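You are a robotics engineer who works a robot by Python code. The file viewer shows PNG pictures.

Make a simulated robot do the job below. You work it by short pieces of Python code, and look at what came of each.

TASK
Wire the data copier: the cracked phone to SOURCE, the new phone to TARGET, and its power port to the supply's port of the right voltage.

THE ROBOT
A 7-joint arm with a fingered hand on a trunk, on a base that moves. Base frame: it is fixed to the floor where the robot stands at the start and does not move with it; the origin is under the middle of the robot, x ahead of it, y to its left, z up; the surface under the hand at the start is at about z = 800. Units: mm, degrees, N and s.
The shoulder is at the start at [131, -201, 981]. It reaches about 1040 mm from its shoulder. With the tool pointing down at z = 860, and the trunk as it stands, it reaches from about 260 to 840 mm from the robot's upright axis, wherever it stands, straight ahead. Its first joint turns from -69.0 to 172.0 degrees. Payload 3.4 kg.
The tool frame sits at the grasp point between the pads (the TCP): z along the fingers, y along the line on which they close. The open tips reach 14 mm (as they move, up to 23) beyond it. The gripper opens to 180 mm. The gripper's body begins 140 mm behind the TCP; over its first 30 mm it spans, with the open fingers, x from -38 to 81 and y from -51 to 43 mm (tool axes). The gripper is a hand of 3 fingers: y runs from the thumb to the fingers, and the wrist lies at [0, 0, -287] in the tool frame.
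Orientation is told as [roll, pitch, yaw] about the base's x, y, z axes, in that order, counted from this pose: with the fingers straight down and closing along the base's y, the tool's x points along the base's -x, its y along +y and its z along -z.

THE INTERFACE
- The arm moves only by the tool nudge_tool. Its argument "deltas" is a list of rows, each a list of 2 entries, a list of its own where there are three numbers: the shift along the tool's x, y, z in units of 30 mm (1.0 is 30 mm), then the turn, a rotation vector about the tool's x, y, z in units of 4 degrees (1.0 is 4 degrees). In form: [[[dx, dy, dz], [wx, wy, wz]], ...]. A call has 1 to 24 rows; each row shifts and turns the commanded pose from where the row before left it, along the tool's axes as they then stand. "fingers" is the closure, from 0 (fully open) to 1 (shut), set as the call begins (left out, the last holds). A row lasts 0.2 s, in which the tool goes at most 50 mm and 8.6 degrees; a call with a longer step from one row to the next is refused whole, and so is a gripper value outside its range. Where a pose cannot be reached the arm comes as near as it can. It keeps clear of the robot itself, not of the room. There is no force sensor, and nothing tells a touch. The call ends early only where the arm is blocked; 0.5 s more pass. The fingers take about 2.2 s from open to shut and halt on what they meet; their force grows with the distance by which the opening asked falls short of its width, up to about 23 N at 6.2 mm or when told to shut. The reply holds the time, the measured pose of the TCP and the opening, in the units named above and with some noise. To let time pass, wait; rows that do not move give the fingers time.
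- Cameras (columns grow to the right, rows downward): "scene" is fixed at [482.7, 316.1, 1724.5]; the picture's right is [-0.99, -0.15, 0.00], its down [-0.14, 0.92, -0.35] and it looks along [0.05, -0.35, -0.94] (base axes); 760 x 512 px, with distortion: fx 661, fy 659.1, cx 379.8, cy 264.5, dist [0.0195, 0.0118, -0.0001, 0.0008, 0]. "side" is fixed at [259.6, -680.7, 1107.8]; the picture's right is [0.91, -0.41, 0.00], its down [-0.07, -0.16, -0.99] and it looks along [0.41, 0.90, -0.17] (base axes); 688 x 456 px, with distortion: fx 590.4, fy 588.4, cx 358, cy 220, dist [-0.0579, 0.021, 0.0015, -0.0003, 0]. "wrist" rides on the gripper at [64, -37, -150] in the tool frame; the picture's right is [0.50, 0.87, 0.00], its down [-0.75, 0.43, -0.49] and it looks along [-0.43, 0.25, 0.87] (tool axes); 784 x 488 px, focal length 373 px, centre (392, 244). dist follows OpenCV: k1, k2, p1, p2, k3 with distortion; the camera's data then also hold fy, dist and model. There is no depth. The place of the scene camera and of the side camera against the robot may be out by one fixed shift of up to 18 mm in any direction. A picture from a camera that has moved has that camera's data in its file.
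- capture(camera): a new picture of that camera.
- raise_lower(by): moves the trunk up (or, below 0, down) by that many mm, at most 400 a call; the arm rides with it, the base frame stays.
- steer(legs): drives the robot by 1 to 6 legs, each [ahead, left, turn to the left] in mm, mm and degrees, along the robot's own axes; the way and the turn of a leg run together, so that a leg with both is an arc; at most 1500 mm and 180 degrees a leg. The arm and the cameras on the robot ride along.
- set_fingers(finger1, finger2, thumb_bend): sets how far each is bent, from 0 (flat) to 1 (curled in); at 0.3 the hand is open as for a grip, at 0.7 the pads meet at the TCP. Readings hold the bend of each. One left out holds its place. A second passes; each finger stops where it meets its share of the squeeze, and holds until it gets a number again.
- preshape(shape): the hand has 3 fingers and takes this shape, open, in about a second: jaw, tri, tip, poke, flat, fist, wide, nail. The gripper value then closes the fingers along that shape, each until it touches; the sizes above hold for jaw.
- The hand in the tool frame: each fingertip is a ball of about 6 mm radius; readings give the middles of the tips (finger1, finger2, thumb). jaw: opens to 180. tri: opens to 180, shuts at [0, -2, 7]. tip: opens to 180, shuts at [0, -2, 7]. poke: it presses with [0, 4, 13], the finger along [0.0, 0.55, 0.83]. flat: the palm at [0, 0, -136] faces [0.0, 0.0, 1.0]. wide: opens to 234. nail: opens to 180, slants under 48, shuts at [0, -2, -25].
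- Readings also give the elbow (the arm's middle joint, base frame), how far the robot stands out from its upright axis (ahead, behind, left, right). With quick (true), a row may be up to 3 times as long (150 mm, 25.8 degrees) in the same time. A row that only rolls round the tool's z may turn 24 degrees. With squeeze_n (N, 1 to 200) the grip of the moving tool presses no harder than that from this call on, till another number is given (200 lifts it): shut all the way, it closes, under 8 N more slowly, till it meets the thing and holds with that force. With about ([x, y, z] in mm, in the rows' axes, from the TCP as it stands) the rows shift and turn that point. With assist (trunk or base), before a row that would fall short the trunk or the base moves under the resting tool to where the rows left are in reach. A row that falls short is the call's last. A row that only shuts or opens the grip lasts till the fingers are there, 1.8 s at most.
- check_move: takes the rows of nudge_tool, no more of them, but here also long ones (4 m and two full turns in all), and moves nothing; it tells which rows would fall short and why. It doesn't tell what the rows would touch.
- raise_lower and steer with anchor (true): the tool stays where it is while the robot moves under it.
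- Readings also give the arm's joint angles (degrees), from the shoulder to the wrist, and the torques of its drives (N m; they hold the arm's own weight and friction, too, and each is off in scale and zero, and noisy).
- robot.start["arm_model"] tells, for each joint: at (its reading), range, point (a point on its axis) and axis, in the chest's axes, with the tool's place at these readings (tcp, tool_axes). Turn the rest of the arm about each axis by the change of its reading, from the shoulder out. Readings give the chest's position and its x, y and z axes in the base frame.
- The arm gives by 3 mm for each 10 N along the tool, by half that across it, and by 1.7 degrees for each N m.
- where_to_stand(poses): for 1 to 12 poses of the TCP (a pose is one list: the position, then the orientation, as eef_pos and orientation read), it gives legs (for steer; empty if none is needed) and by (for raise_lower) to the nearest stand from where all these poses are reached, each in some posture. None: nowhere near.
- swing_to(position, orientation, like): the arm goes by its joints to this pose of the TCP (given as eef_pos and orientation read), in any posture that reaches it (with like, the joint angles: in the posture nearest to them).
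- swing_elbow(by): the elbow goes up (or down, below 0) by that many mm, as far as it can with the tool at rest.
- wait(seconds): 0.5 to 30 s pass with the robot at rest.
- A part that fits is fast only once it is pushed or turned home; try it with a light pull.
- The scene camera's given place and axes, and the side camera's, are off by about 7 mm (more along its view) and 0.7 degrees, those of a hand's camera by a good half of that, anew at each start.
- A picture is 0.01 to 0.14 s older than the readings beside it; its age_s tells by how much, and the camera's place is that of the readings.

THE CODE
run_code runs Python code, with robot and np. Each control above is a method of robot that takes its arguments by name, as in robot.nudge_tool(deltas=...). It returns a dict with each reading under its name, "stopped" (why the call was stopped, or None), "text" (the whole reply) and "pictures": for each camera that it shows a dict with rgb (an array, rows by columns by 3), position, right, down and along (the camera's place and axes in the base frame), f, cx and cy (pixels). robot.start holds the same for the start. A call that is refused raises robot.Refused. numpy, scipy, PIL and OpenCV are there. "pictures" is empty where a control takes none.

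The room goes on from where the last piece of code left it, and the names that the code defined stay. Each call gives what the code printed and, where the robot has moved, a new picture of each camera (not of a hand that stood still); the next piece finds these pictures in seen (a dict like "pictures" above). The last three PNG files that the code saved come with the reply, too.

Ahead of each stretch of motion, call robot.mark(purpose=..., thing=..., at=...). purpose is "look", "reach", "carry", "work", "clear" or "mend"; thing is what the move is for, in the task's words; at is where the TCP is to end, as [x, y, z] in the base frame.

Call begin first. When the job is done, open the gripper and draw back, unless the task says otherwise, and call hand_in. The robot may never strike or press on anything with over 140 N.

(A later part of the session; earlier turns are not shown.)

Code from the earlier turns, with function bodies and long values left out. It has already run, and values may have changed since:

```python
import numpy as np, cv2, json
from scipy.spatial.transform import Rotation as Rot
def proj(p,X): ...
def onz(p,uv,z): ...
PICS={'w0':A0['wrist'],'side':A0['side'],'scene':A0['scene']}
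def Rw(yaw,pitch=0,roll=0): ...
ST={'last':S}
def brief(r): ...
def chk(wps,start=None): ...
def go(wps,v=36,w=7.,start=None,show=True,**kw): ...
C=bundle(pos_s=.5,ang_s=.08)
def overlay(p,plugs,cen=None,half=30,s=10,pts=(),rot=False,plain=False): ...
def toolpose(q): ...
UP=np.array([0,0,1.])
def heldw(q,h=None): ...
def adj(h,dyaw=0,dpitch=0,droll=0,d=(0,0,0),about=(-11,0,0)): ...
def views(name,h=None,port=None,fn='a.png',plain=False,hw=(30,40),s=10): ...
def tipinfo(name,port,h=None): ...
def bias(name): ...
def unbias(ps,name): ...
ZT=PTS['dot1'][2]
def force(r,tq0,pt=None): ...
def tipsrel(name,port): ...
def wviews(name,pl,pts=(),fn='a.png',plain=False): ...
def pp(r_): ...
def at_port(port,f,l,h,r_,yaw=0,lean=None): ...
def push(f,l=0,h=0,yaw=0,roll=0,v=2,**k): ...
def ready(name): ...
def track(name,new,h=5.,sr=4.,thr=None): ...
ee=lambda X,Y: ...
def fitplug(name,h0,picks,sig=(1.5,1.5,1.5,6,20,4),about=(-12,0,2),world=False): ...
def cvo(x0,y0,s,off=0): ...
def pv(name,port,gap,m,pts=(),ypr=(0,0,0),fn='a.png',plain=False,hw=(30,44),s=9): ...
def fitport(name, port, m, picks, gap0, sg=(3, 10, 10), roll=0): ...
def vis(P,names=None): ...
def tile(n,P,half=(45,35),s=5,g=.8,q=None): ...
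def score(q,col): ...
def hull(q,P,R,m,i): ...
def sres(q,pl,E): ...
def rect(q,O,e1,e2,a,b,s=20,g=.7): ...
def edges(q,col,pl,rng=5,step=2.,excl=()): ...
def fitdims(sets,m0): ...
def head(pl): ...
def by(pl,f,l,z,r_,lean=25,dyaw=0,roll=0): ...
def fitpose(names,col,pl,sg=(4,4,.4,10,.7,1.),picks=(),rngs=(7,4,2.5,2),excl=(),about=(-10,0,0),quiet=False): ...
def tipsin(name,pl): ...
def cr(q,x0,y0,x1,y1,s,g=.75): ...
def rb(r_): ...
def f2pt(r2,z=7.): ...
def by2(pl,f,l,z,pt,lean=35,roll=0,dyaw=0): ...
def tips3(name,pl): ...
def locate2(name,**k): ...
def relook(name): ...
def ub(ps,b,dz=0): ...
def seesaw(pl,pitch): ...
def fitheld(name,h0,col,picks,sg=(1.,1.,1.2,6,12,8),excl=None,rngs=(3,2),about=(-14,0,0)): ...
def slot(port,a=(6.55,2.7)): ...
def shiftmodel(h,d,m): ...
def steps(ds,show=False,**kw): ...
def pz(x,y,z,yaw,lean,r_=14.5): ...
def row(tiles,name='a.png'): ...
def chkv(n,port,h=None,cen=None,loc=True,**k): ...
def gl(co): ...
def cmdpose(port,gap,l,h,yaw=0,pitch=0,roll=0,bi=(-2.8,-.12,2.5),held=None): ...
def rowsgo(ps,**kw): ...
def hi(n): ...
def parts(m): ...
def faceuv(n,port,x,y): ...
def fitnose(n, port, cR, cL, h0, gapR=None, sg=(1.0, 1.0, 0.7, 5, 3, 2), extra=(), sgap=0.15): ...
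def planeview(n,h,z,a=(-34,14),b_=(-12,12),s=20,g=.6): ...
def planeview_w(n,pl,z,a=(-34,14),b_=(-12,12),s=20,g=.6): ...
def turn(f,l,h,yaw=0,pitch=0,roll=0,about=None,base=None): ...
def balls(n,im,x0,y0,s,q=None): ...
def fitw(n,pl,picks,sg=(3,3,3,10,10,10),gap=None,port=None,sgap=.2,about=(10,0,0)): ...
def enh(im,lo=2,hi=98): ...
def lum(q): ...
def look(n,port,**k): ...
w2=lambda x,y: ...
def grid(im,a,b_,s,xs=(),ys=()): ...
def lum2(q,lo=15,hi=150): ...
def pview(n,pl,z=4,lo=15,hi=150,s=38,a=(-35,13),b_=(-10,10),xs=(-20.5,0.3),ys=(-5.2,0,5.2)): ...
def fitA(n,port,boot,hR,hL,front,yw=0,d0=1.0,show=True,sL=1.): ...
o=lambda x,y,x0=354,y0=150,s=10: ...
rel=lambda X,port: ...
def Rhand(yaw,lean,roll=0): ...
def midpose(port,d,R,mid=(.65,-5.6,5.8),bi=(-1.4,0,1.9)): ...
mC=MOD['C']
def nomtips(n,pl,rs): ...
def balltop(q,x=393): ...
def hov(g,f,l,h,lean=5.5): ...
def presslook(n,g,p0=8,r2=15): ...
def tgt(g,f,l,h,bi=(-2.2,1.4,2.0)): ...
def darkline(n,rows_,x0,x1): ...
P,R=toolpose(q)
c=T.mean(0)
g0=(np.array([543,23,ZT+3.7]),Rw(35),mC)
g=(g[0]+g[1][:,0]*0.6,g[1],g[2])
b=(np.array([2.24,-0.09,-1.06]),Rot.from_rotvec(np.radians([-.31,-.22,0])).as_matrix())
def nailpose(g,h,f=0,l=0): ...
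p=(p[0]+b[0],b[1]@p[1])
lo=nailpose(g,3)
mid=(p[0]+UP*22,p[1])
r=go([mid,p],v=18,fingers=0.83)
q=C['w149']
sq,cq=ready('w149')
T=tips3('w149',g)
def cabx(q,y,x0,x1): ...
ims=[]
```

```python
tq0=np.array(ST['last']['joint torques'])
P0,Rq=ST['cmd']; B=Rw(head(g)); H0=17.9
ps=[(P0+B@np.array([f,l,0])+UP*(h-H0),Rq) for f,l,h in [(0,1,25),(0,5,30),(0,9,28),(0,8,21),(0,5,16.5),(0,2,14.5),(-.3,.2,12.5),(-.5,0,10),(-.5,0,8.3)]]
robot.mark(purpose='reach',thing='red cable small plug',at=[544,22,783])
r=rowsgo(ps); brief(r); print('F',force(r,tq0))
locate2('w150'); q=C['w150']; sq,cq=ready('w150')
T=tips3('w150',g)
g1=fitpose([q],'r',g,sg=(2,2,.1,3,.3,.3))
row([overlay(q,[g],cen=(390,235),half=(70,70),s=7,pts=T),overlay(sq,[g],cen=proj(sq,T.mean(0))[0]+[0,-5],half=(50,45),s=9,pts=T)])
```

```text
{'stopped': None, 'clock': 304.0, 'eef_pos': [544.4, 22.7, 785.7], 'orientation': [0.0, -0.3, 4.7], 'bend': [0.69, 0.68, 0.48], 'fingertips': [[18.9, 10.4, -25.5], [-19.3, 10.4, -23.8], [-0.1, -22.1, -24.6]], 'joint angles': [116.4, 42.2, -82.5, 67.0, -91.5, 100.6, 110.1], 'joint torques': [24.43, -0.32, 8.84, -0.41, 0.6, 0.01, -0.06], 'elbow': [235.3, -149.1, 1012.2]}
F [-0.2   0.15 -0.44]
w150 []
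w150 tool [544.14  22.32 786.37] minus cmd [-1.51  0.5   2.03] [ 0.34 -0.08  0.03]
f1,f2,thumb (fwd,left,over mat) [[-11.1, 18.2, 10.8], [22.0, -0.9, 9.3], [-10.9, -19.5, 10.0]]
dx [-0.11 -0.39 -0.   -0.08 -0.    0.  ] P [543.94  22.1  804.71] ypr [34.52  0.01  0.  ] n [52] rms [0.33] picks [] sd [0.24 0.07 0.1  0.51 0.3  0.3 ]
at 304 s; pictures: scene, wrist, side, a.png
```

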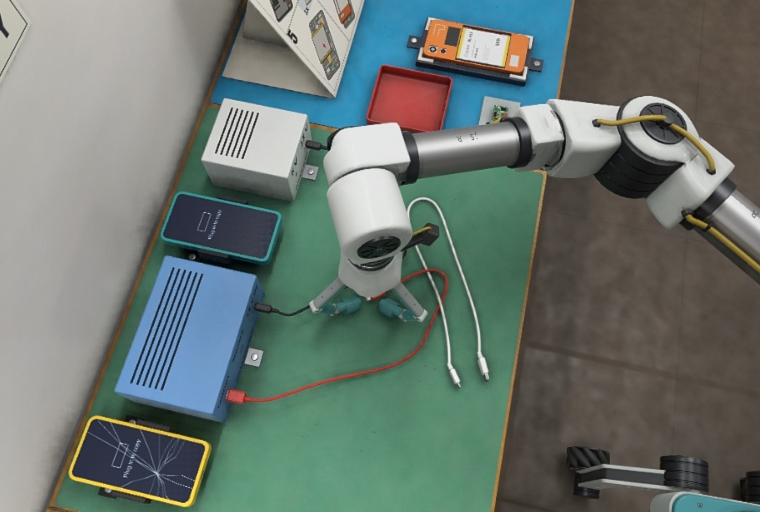

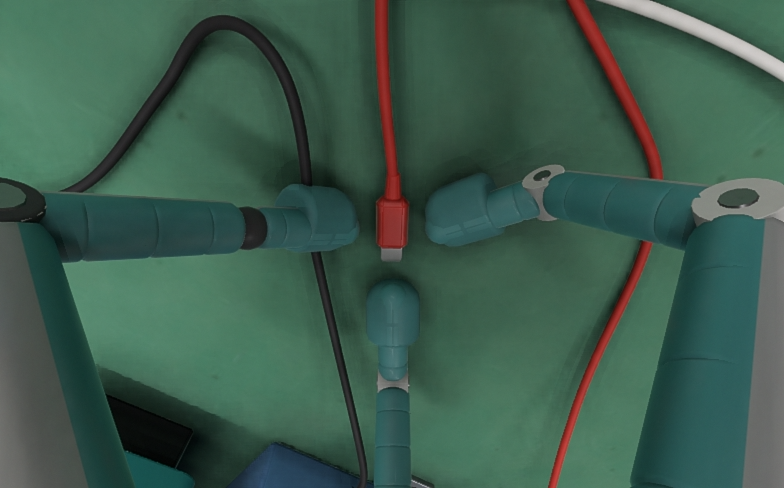

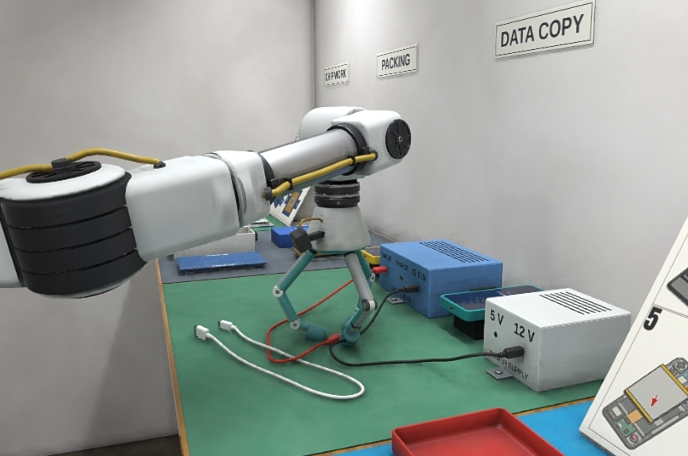

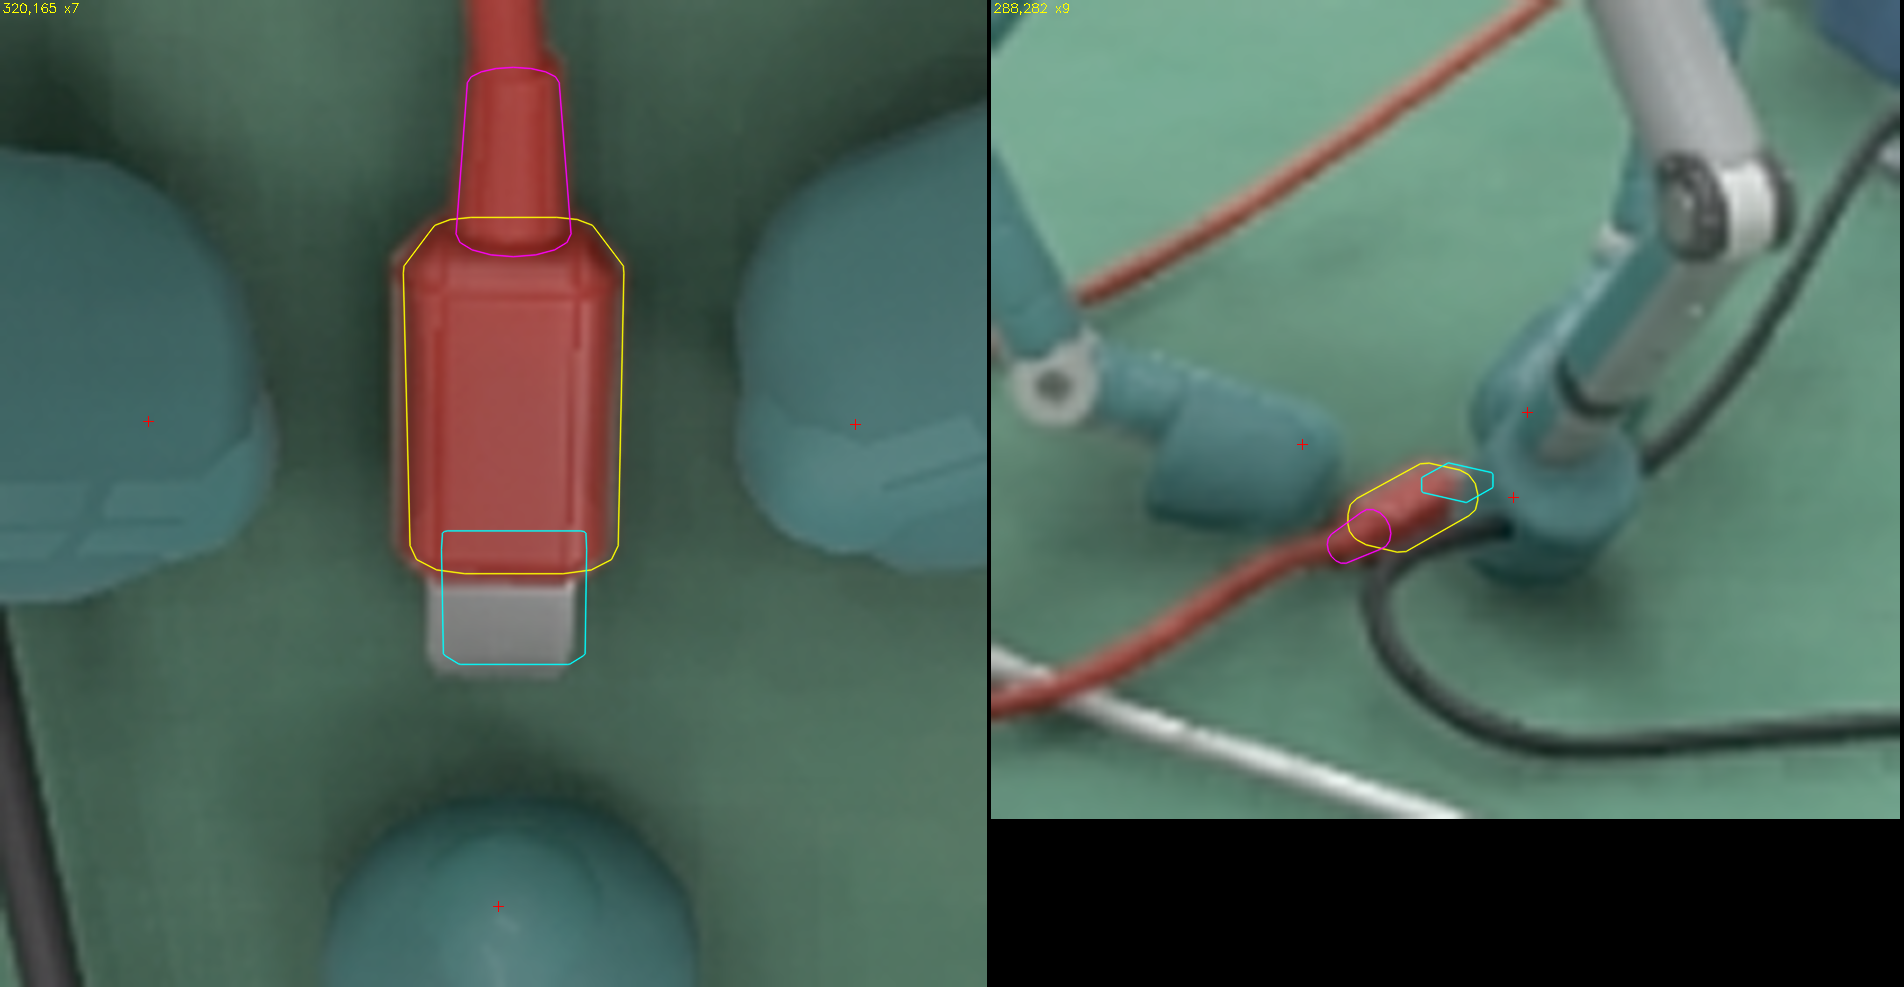

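```python
tq0=np.array(r['joint torques'])
P0,Rq=ST['cmd']
r=rowsgo([(P0+B@np.array([0,.2,0])-UP*2,Rq),(P0+B@np.array([0,.4,0])-UP*4.0,Rq)]); brief(r); print('F',force(r,tq0))
locate2('w151'); q=C['w151']; sq,cq=ready('w151')
T=tips3('w151',g)
g1=fitpose([q],'r',g,sg=(2,2,.1,3,.3,.3))
row([overlay(q,[g],cen=(390,235),half=(70,70),s=7,pts=T),overlay(sq,[g],cen=proj(sq,T.mean(0))[0]+[0,-5],half=(50,45),s=9,pts=T)])
```

```text
{'stopped': None, 'clock': 304.6, 'eef_pos': [545.0, 21.8, 781.1], 'orientation': [-0.1, -0.3, 4.7], 'bend': [0.69, 0.68, 0.48], 'fingertips': [[18.9, 10.4, -25.5], [-19.3, 10.4, -23.8], [-0.1, -22.1, -24.6]], 'joint angles': [116.1, 42.3, -82.6, 67.1, -91.6, 100.3, 110.1], 'joint torques': [23.54, -0.55, 8.38, -0.27, 0.58, 0.05, -0.02], 'elbow': [234.2, -152.2, 1007.7]}
F [-0.25  0.15 -1.38]
w151 []
w151 tool [544.42  22.16 781.35] minus cmd [-1.    0.01  1.01] [ 0.27 -0.08  0.1 ]
f1,f2,thumb (fwd,left,over mat) [[-11.0, 17.9, 5.7], [22.1, -1.2, 4.2], [-10.7, -19.8, 5.0]]
dx [-0.62 -0.48 -0.02 -0.1   0.02 -0.  ] P [543.57  21.73 804.7 ] ypr [34.5   0.03 -0.  ] n [53] rms [0.3] picks [] sd [0.23 0.07 0.1  0.51 0.3  0.3 ]
at 305 s; pictures: scene, wrist, side, a.png
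```

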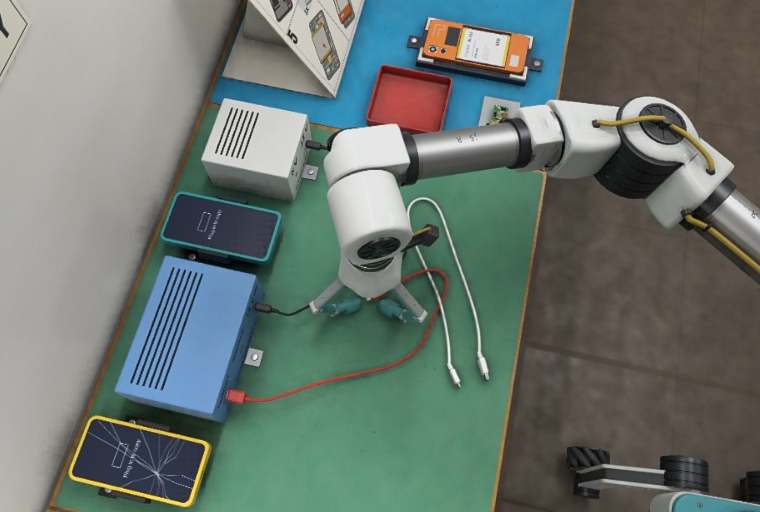

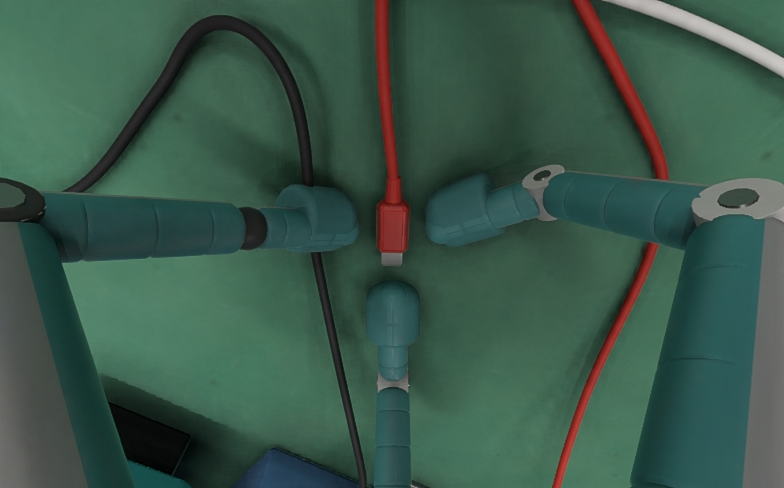

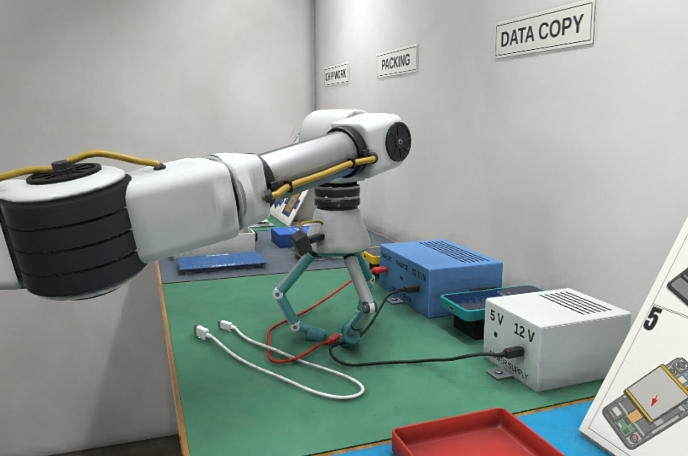

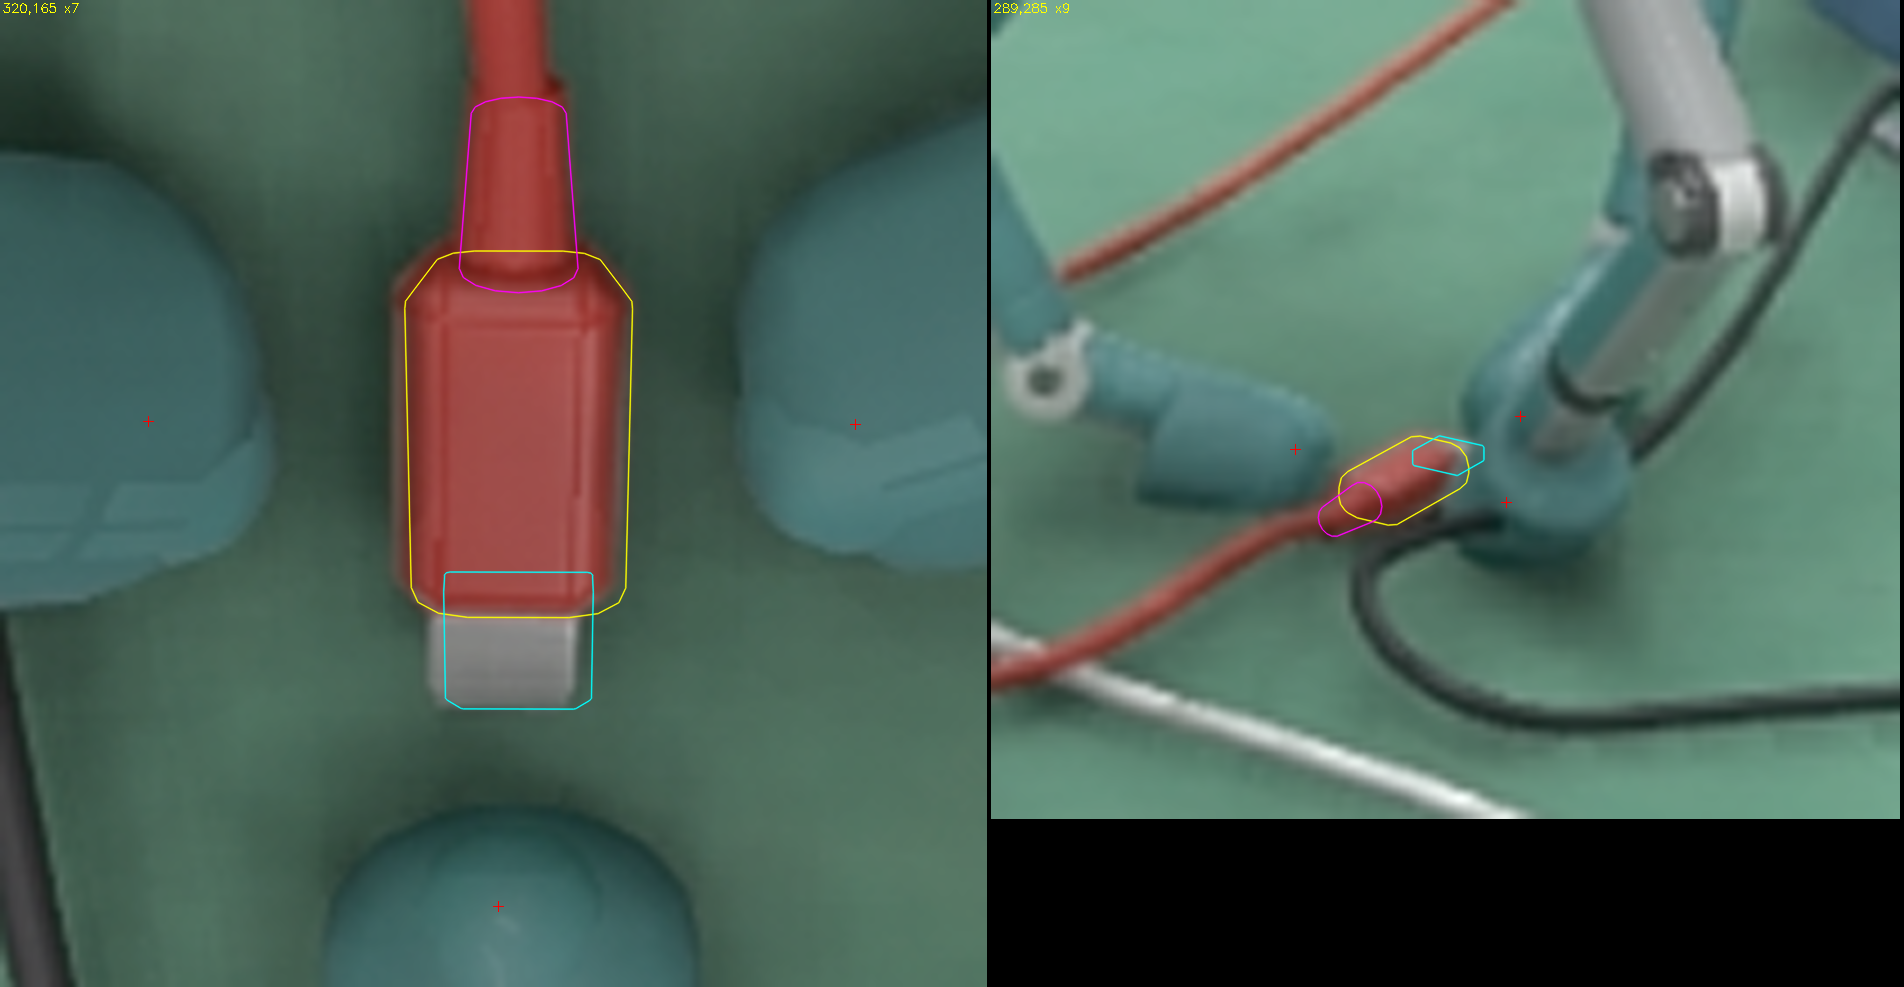

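```python
P0,Rq=ST['cmd']
r=rowsgo([(P0+B@np.array([0,.3,0])-UP*1.5,Rq)]); brief(r); print('F',force(r,tq0))
locate2('w152'); q=C['w152']; sq,cq=ready('w152')
T=tips3('w152',g)
g1=fitpose([q],'r',g,sg=(2,2,.1,3,.3,.3))
row([overlay(q,[g],cen=(390,235),half=(70,70),s=7,pts=T),overlay(sq,[g],cen=proj(sq,T.mean(0))[0]+[0,-5],half=(50,45),s=9,pts=T)])
```

```text
{'stopped': None, 'clock': 305.0, 'eef_pos': [545.0, 21.8, 780.9], 'orientation': [-0.1, -0.4, 4.7], 'bend': [0.69, 0.68, 0.48], 'fingertips': [[18.9, 10.4, -25.5], [-19.2, 11.6, -24.9], [-0.1, -22.1, -24.6]], 'joint angles': [116.1, 42.3, -82.6, 67.1, -91.7, 100.2, 110.1], 'joint torques': [22.1, -1.6, 7.73, 0.03, 0.6, 0.04, 0.03], 'elbow': [234.2, -152.2, 1007.7]}
F [-0.5   0.76 -3.69]
w152 []
w152 tool [544.47  22.19 781.13] minus cmd [-0.79 -0.21  2.29] [ 0.25 -0.15  0.1 ]
f1,f2,thumb (fwd,left,over mat) [[-10.9, 17.9, 5.5], [22.7, -0.0, 5.1], [-10.7, -19.7, 4.8]]
dx [-0.5  -0.34 -0.01 -0.07  0.01 -0.01] P [543.59  21.92 804.7 ] ypr [34.53  0.02 -0.  ] n [53] rms [0.32] picks [] sd [0.22 0.07 0.1  0.51 0.3  0.3 ]
at 305 s; pictures: scene, wrist, side, a.png
```

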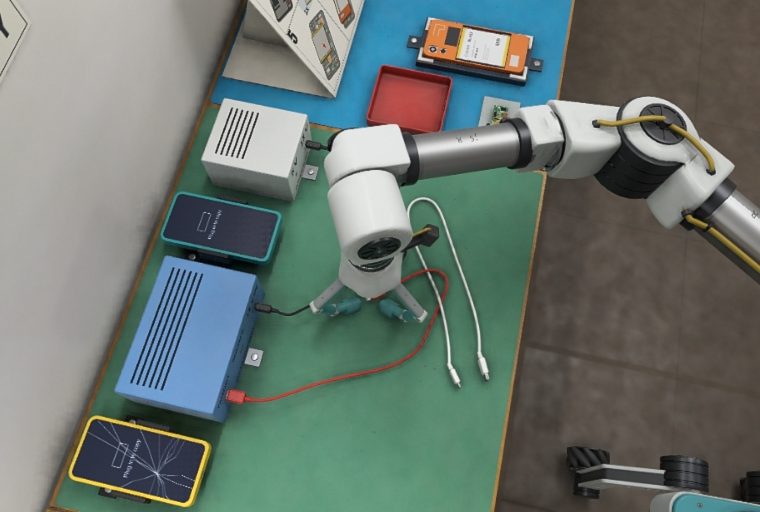

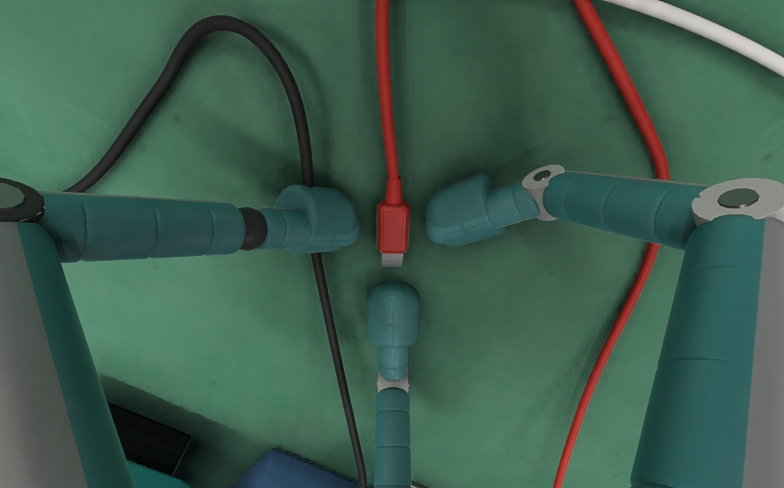

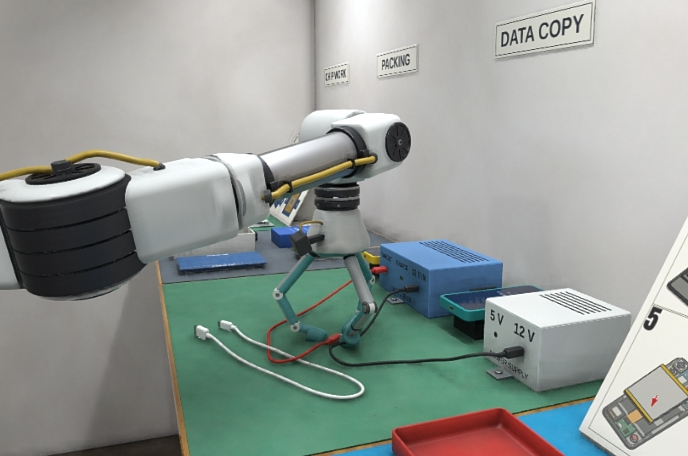

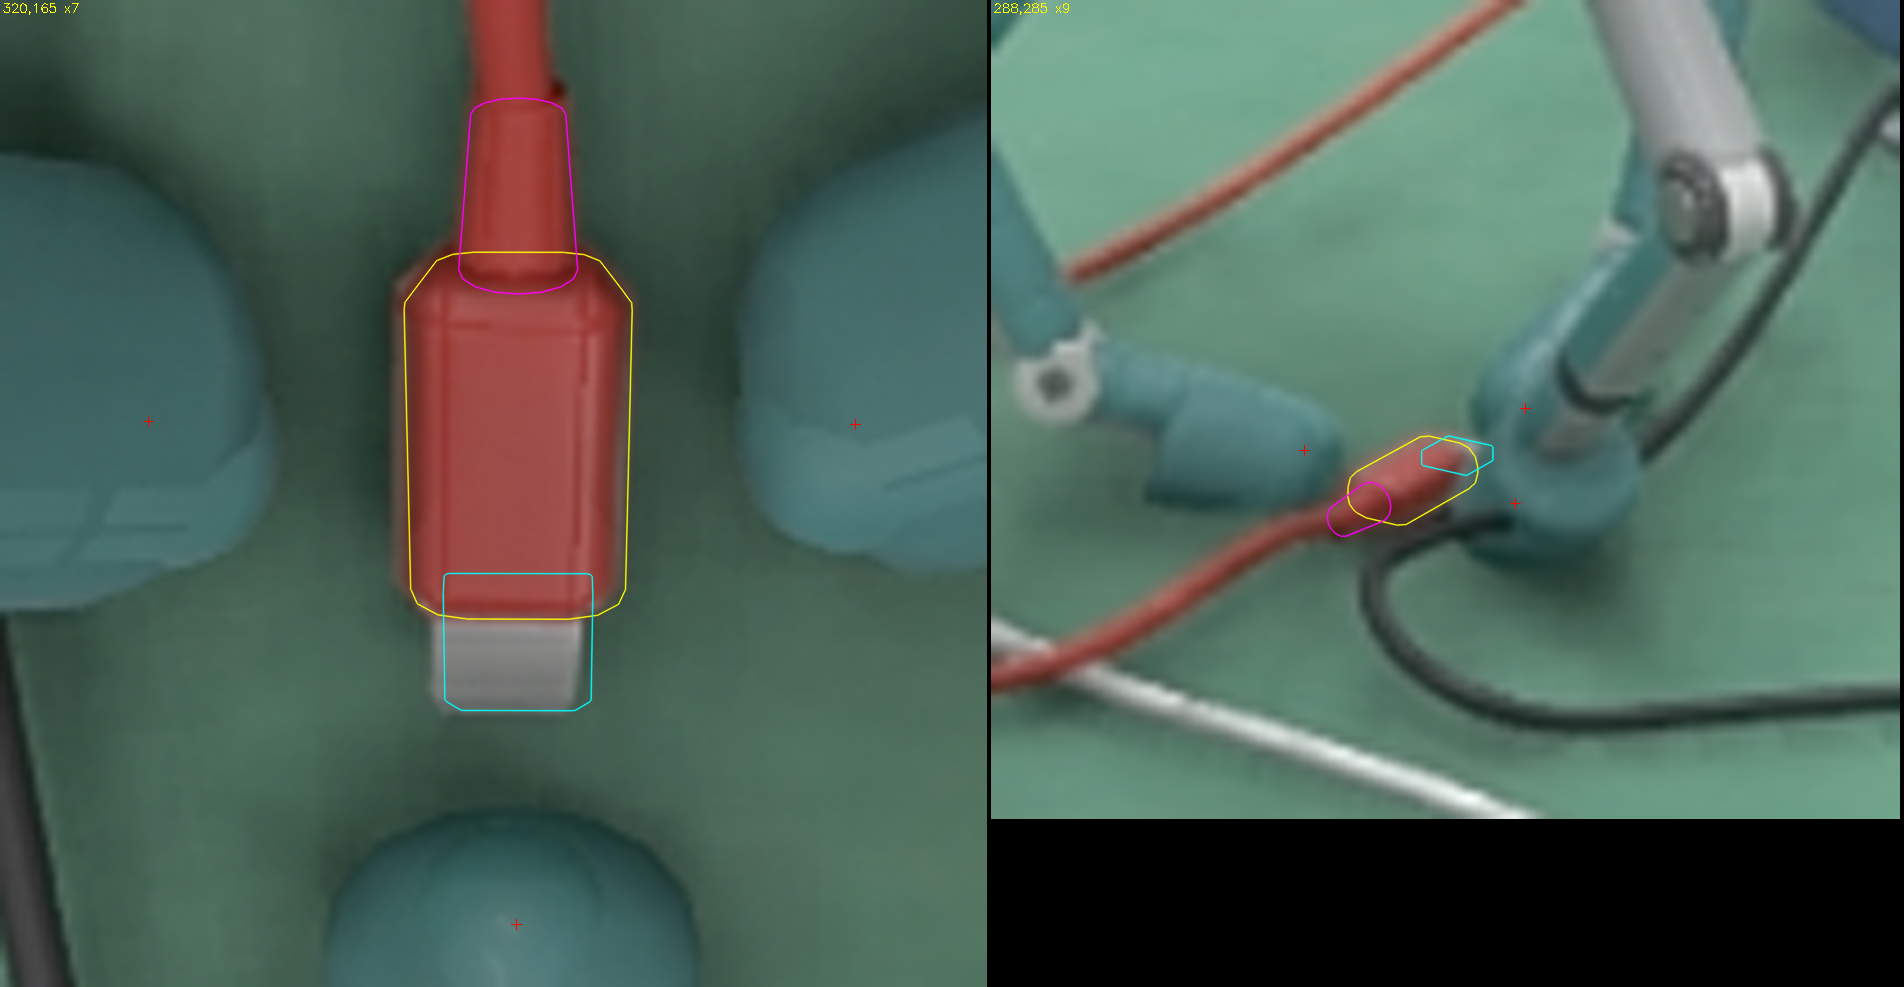

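```python
r=robot.nudge_tool(deltas=[[[0,0,0],[0,0,0]]],fingers=1.0,squeeze_n=5); ST['last']=r; print(r['text']); print('F',force(r,tq0))
locate2('w153'); q=C['w153']; sq,cq=ready('w153')
T=tips3('w153',g)
g1=fitpose([q],'r',g,sg=(3,3,.5,5,2,2))
row([overlay(q,[g1],cen=(390,235),half=(50,50),s=9,pts=T),overlay(sq,[g1],cen=proj(sq,T.mean(0))[0]+[0,-5],half=(50,45),s=9,pts=T)])
```

```text
clock: 305.9
eef_pos: [544.9, 21.7, 780.9]
orientation: [-0.1, -0.3, 4.6]
grip_width: 14.9
shape: nail
bend: [0.72, 0.72, 0.48]
fingertips: [[11.2, 6.2, -25.3], [-10.8, 5.9, -24.1], [-0.8, -15.1, -24.9]]
joint angles: [116.1, 42.2, -82.6, 67.1, -91.7, 100.2, 110.2]
joint torques: [21.35, -2.23, 7.39, -0.07, 0.94, -0.09, -0.01]
elbow: [234.2, -152.2, 1007.7]
joints allow a turn about the tool's z of: [60.0, -280.0]
trunk travel left (down, up): [-94.0, 448.0]
robot x, y, heading: [-202.0, 285.6, -0.1]
stands out: [819.0, 273.0, 260.0, 513.0]
chest position: [-83.2, 280.5, 988.6]
chest axes: [[0.9266, 0.0017, -0.3761], [0.0001, 1.0, 0.0048], [0.3761, -0.0044, 0.9266]]
F [-0.76  2.11 -4.86]
w153 []
w153 tool [544.24  22.04 781.1 ] minus cmd [-1.02 -0.36  2.27] [ 0.25 -0.11  0.03]
f1,f2,thumb (fwd,left,over mat) [[-6.6, 10.4, 5.3], [12.3, -0.8, 4.3], [-6.9, -14.0, 5.0]]
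dx [-0.9  -1.48 -0.58 -0.3   0.15  0.02] P [543.93  20.72 804.11] ypr [34.3   0.16  0.02] n [54] rms [0.37] picks [] sd [0.44 0.07 0.83 0.57 1.89 1.96]
at 306 s; pictures: scene, wrist, side, a.png
```

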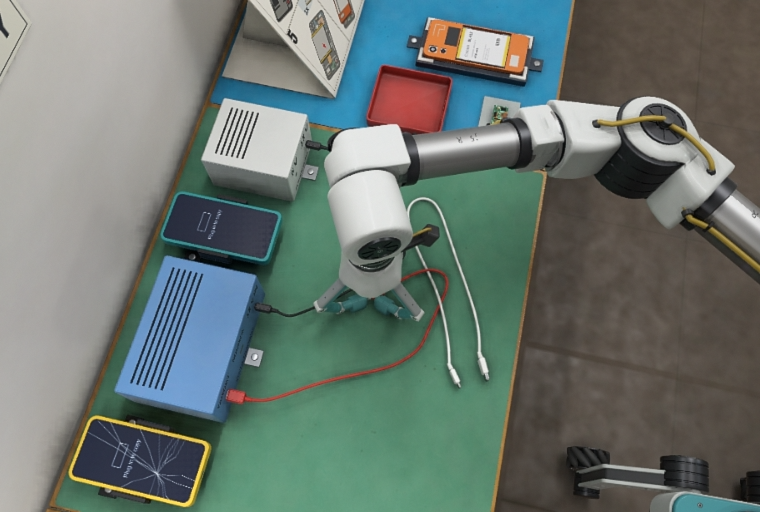

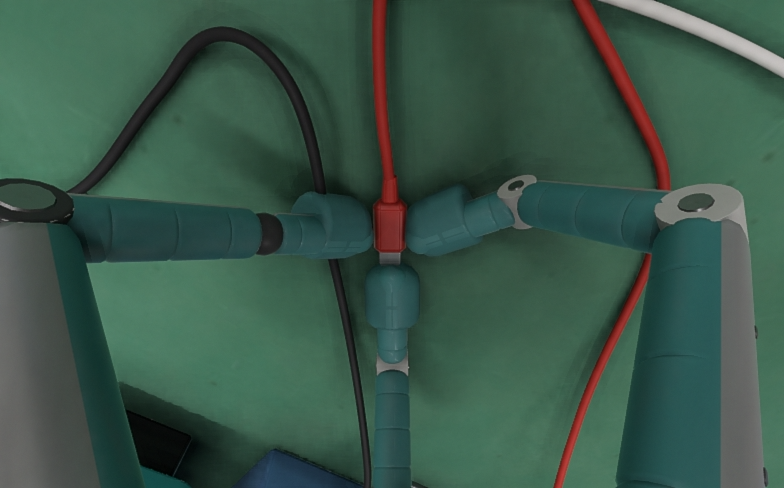

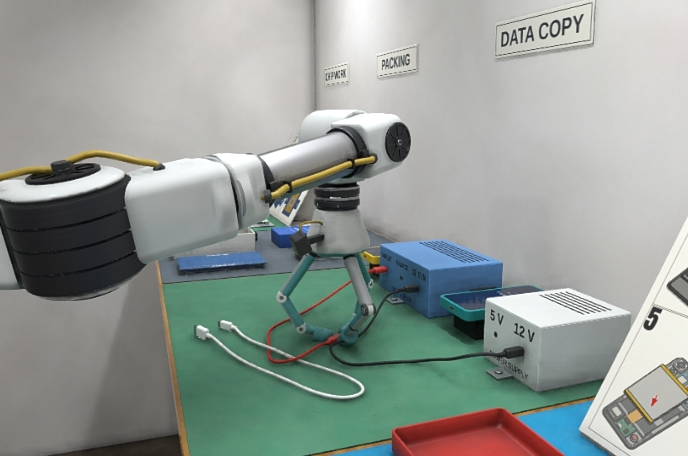

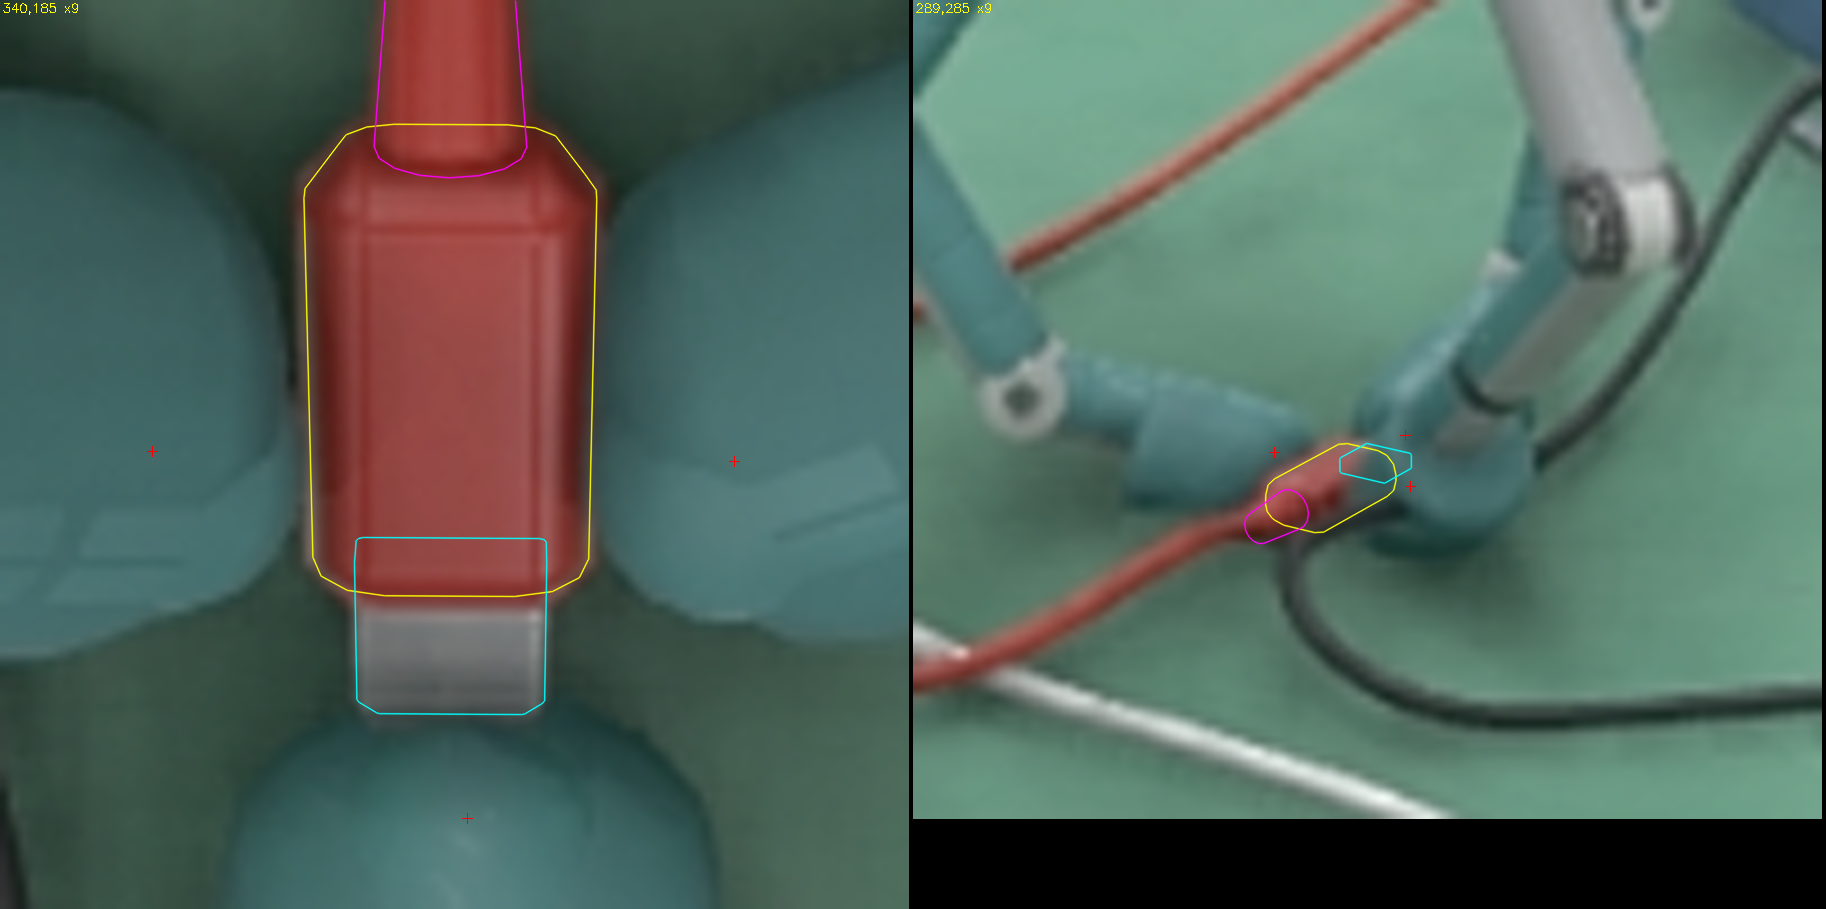

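```python
seen_=set()
for n,q_ in PICS.items():
    if 'tips' in q_:
        t=q_['tips'][1]; k=(round(np.hypot(t[0],t[1])/6),round(t[2]/4))
        if k not in seen_: seen_.add(k); print(n,t,round(np.hypot(t[0],t[1]),1))
print(robot.start.keys())
```

```text
w3 [-93.9  54.1   2.6] 108.4
w35 [-109.7   63.8   -8.4] 126.9
w54 [-45.3  24.9  16.1] 51.7
w55 [-9.3  4.7 10. ] 10.4
w56 [-3.5  1.9  6.2] 4.0
w59 [-3.   1.3  4.8] 3.3
w60 [-74.1  42.8   7.8] 85.6
w61 [-96.   55.2   1.9] 110.7
w63 [-31.   17.   15.5] 35.4
w69 [-30.3  24.8   5.7] 39.2
w70 [-85.7  49.1   1.2] 98.8
w71 [-116.8   66.3  -13.5] 134.3
w72 [-118.9   68.3  -16.1] 137.1
w85 [-55.7  30.9  14.8] 63.7
w86 [-14.6   7.8   8. ] 16.6
w123 [-20.3   9.7   8.1] 22.5
w145 [-33.   19.7   8.4] 38.4
w147 [-83.4  49.1   7.4] 96.8
w148 [-17.1  11.  -24.1] 20.3
w149 [-19.3  10.4 -23.8] 21.9
w153 [-10.8   5.9 -24.1] 12.3
dict_keys(['stopped', 'text', 'clock', 'eef_pos', 'orientation', 'grip_width', 'shape', 'bend', 'fingertips', 'joint angles', 'joint torques', 'elbow', 'trunk travel left (down, up)', 'robot x, y, heading', 'stands out', 'chest position', 'chest axes', 'pictures', 'arm_model'])
at 306 s; pictures: none, as the robot has not moved
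```

```python
P,R=toolpose(C['w153']); HELD=(R.T@(np.r_[g1[0][:2],ZT+3.7]-P),R.T@Rw(head(g1)),mC); print(HELD[0])
P0,Rq=ST['cmd']
robot.mark(purpose='carry',thing='red cable small plug',at=[544,22,803])
r=rowsgo([(P0+UP*h,Rq) for h in (8,16,24)]); brief(r); tqa=np.array(r['joint torques'])
locate2('w154'); q=C['w154']; sq,cq=ready('w154')
g1=fitpose([q],'r',heldw(q),sg=(2,2,1,5,5,3))
T=tips3('w154',g1)
row([overlay(q,[g1],cen=(390,235),half=(50,50),s=9,pts=T),overlay(sq,[g1],cen=proj(sq,T.mean(0))[0]+[0,-5],half=(35,32),s=14,pts=T)])
```

```text
[  0.28  -1.32 -23.59]
{'stopped': None, 'clock': 306.9, 'eef_pos': [545.0, 22.2, 802.9], 'orientation': [0.0, -0.3, 4.7], 'bend': [0.73, 0.74, 0.48], 'fingertips': [[10.0, 6.7, -25.0], [-9.3, 2.9, -24.8], [0.1, -12.9, -25.8]], 'joint angles': [117.7, 41.7, -82.0, 66.1, -91.3, 102.2, 109.8], 'joint torques': [25.52, -1.27, 8.96, -0.83, 0.67, 0.14, -0.1], 'elbow': [232.5, -148.2, 1018.6]}
w154 [('dot1', 0.99, [0.1, -0.2]), ('dot2', 0.91, [0.1, -0.3])]
cost 0.1 n 2
w154 tool [543.77  22.45 803.17] minus cmd [-1.48  0.05  0.33] [ 0.33 -0.09  0.07]
dx [-0.31 -0.19 -1.5  -0.04  0.33 -0.  ] P [543.33  20.77 825.2 ] ypr [34.31  0.3   0.08] n [46] rms [1.09] picks [] sd [0.76 0.1  1.64 0.92 4.41 2.92]
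f1,f2,thumb (fwd,left,over mat) [[-4.2, 12.0, 27.1], [10.7, -0.9, 27.0], [-5.3, -10.0, 28.0]]
at 307 s; pictures: scene, wrist, side, a.png
```

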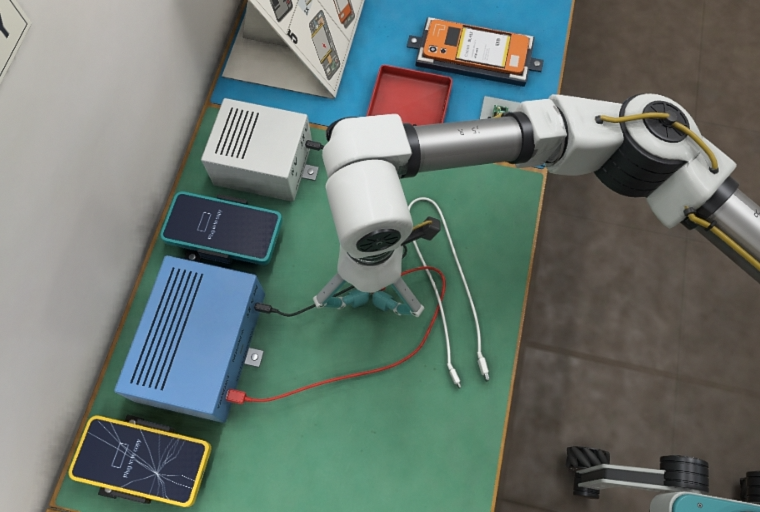

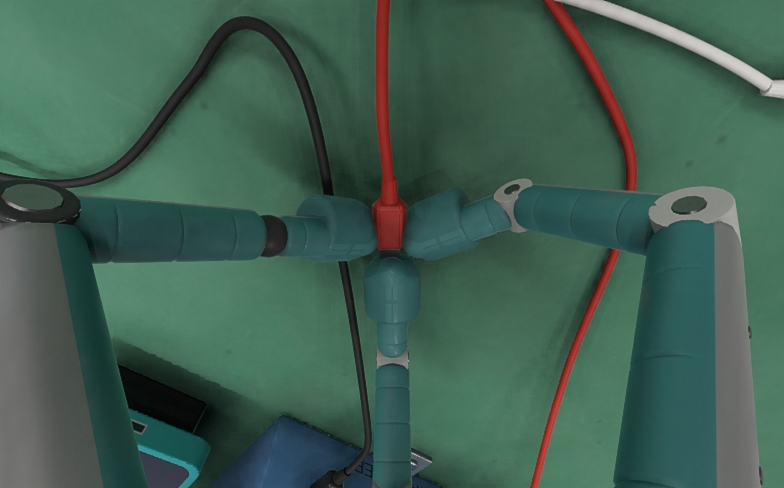

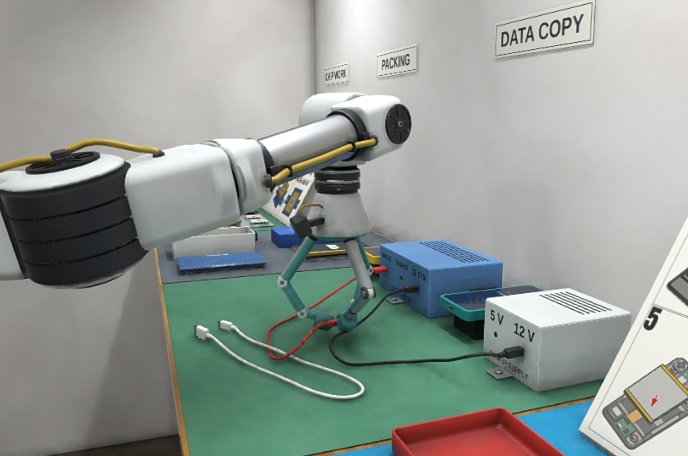

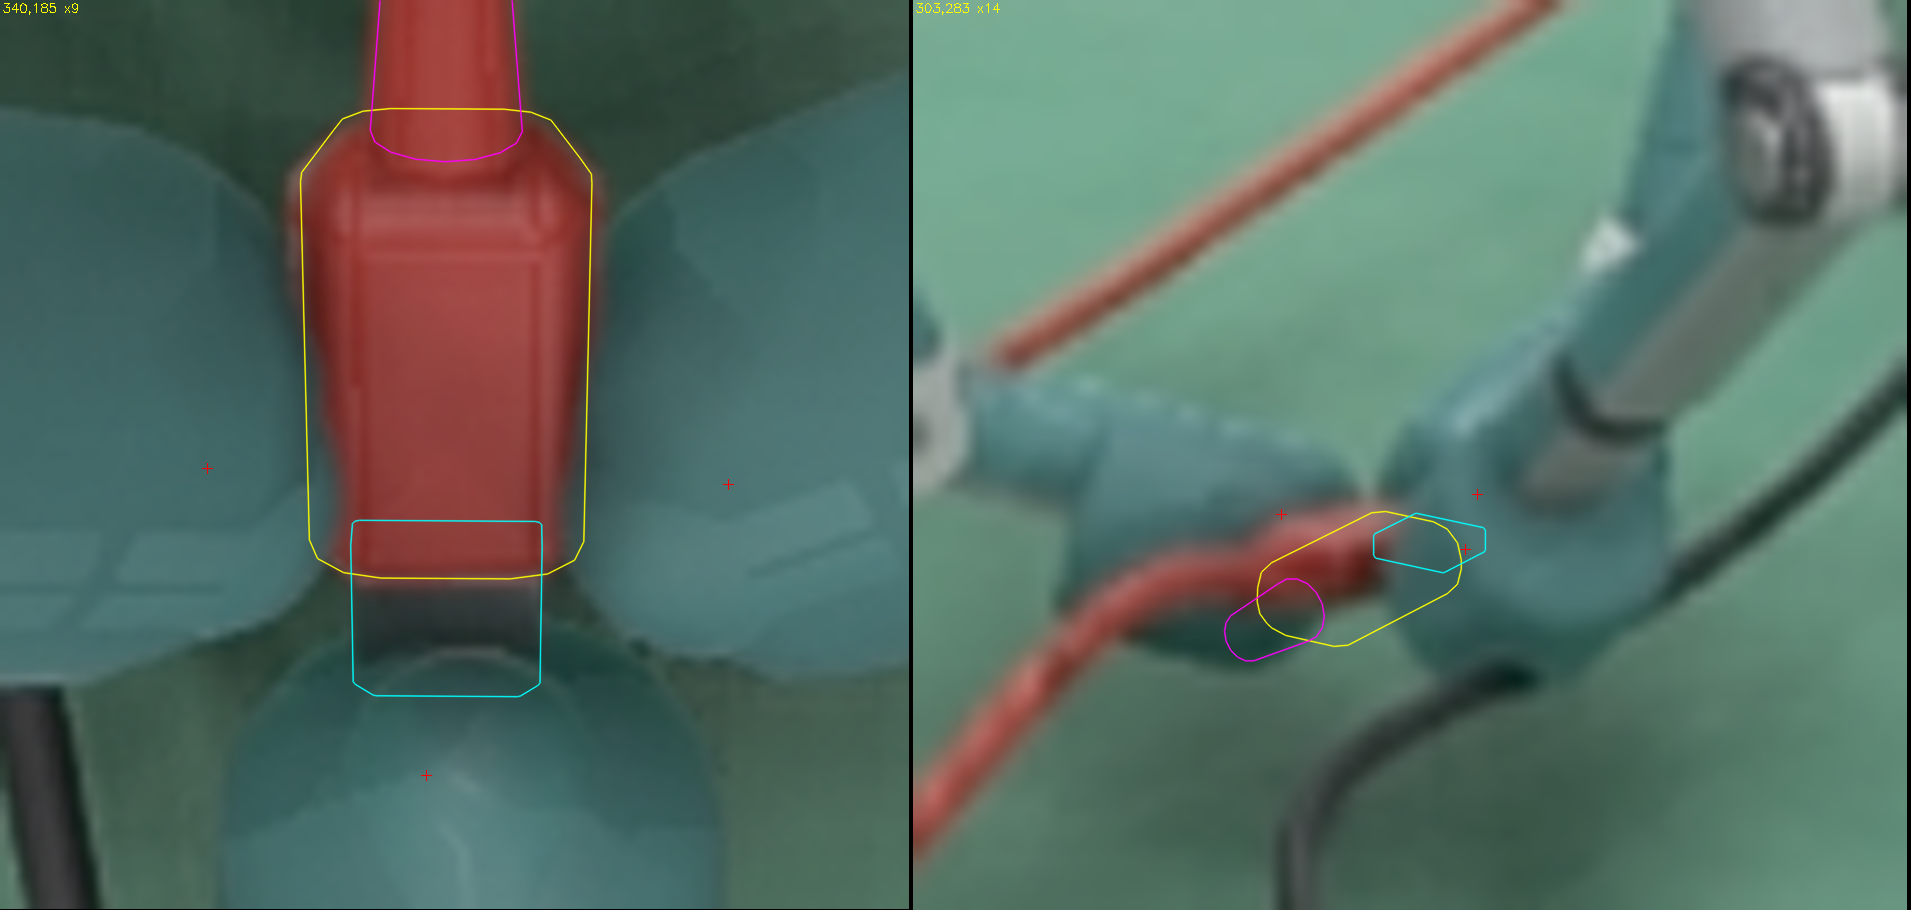

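```python
q=C['w154']; sq,cq=ready('w154')
h0=adj(HELD,0,18,0,about=(-5,0,0))
ex=[np.array([362,238,24]),np.array([420,238,24]),np.array([390,270,20])]
g1=fitpose([q],'r',heldw(q,h0),sg=(2,2,2,5,8,3),excl=ex,picks=[(sq,(-29,0,0),(303+(1165-912)/14,283+575/14),.4),(q,(0,0,3.0),(340+445/9-.5,185+590/9-.5),.5)],about=(-5,0,0))
T=tips3('w154',g1); print(((T-g1[0])@g1[1]).round(1))
row([overlay(q,[g1],cen=(390,222),half=(30,52),s=9,pts=T),overlay(q,[g1],cen=(390,222),half=(30,52),s=9,plain=True),overlay(sq,[g1],cen=(330,324),half=(20,20),s=21)])
row([overlay(C[n],[],cen=(390,232),half=(35,40),s=9) for n in ('w152','w153','w154')],'b.png')
```

```text
dx [ -2.    -0.25   2.93  -0.72 -13.36  -1.37] P [542.01  19.67 829.29] ypr [33.23  4.6  -1.25] n [20] rms [0.24] picks [ 8.9 -0.1 -0.6 -0.2] sd [0.41 0.13 0.84 1.02 1.75 3.06]
f1,f2,thumb (fwd,left,over mat) [[-2.7, 12.1, 27.1], [12.4, -0.5, 27.0], [-3.4, -9.9, 28.0]]
[[-2.6 12.1 -1.1]
 [12.5 -0.5 -0.3]
 [-3.3 -9.8 -0.8]]
at 307 s; pictures: a.png, b.png
```

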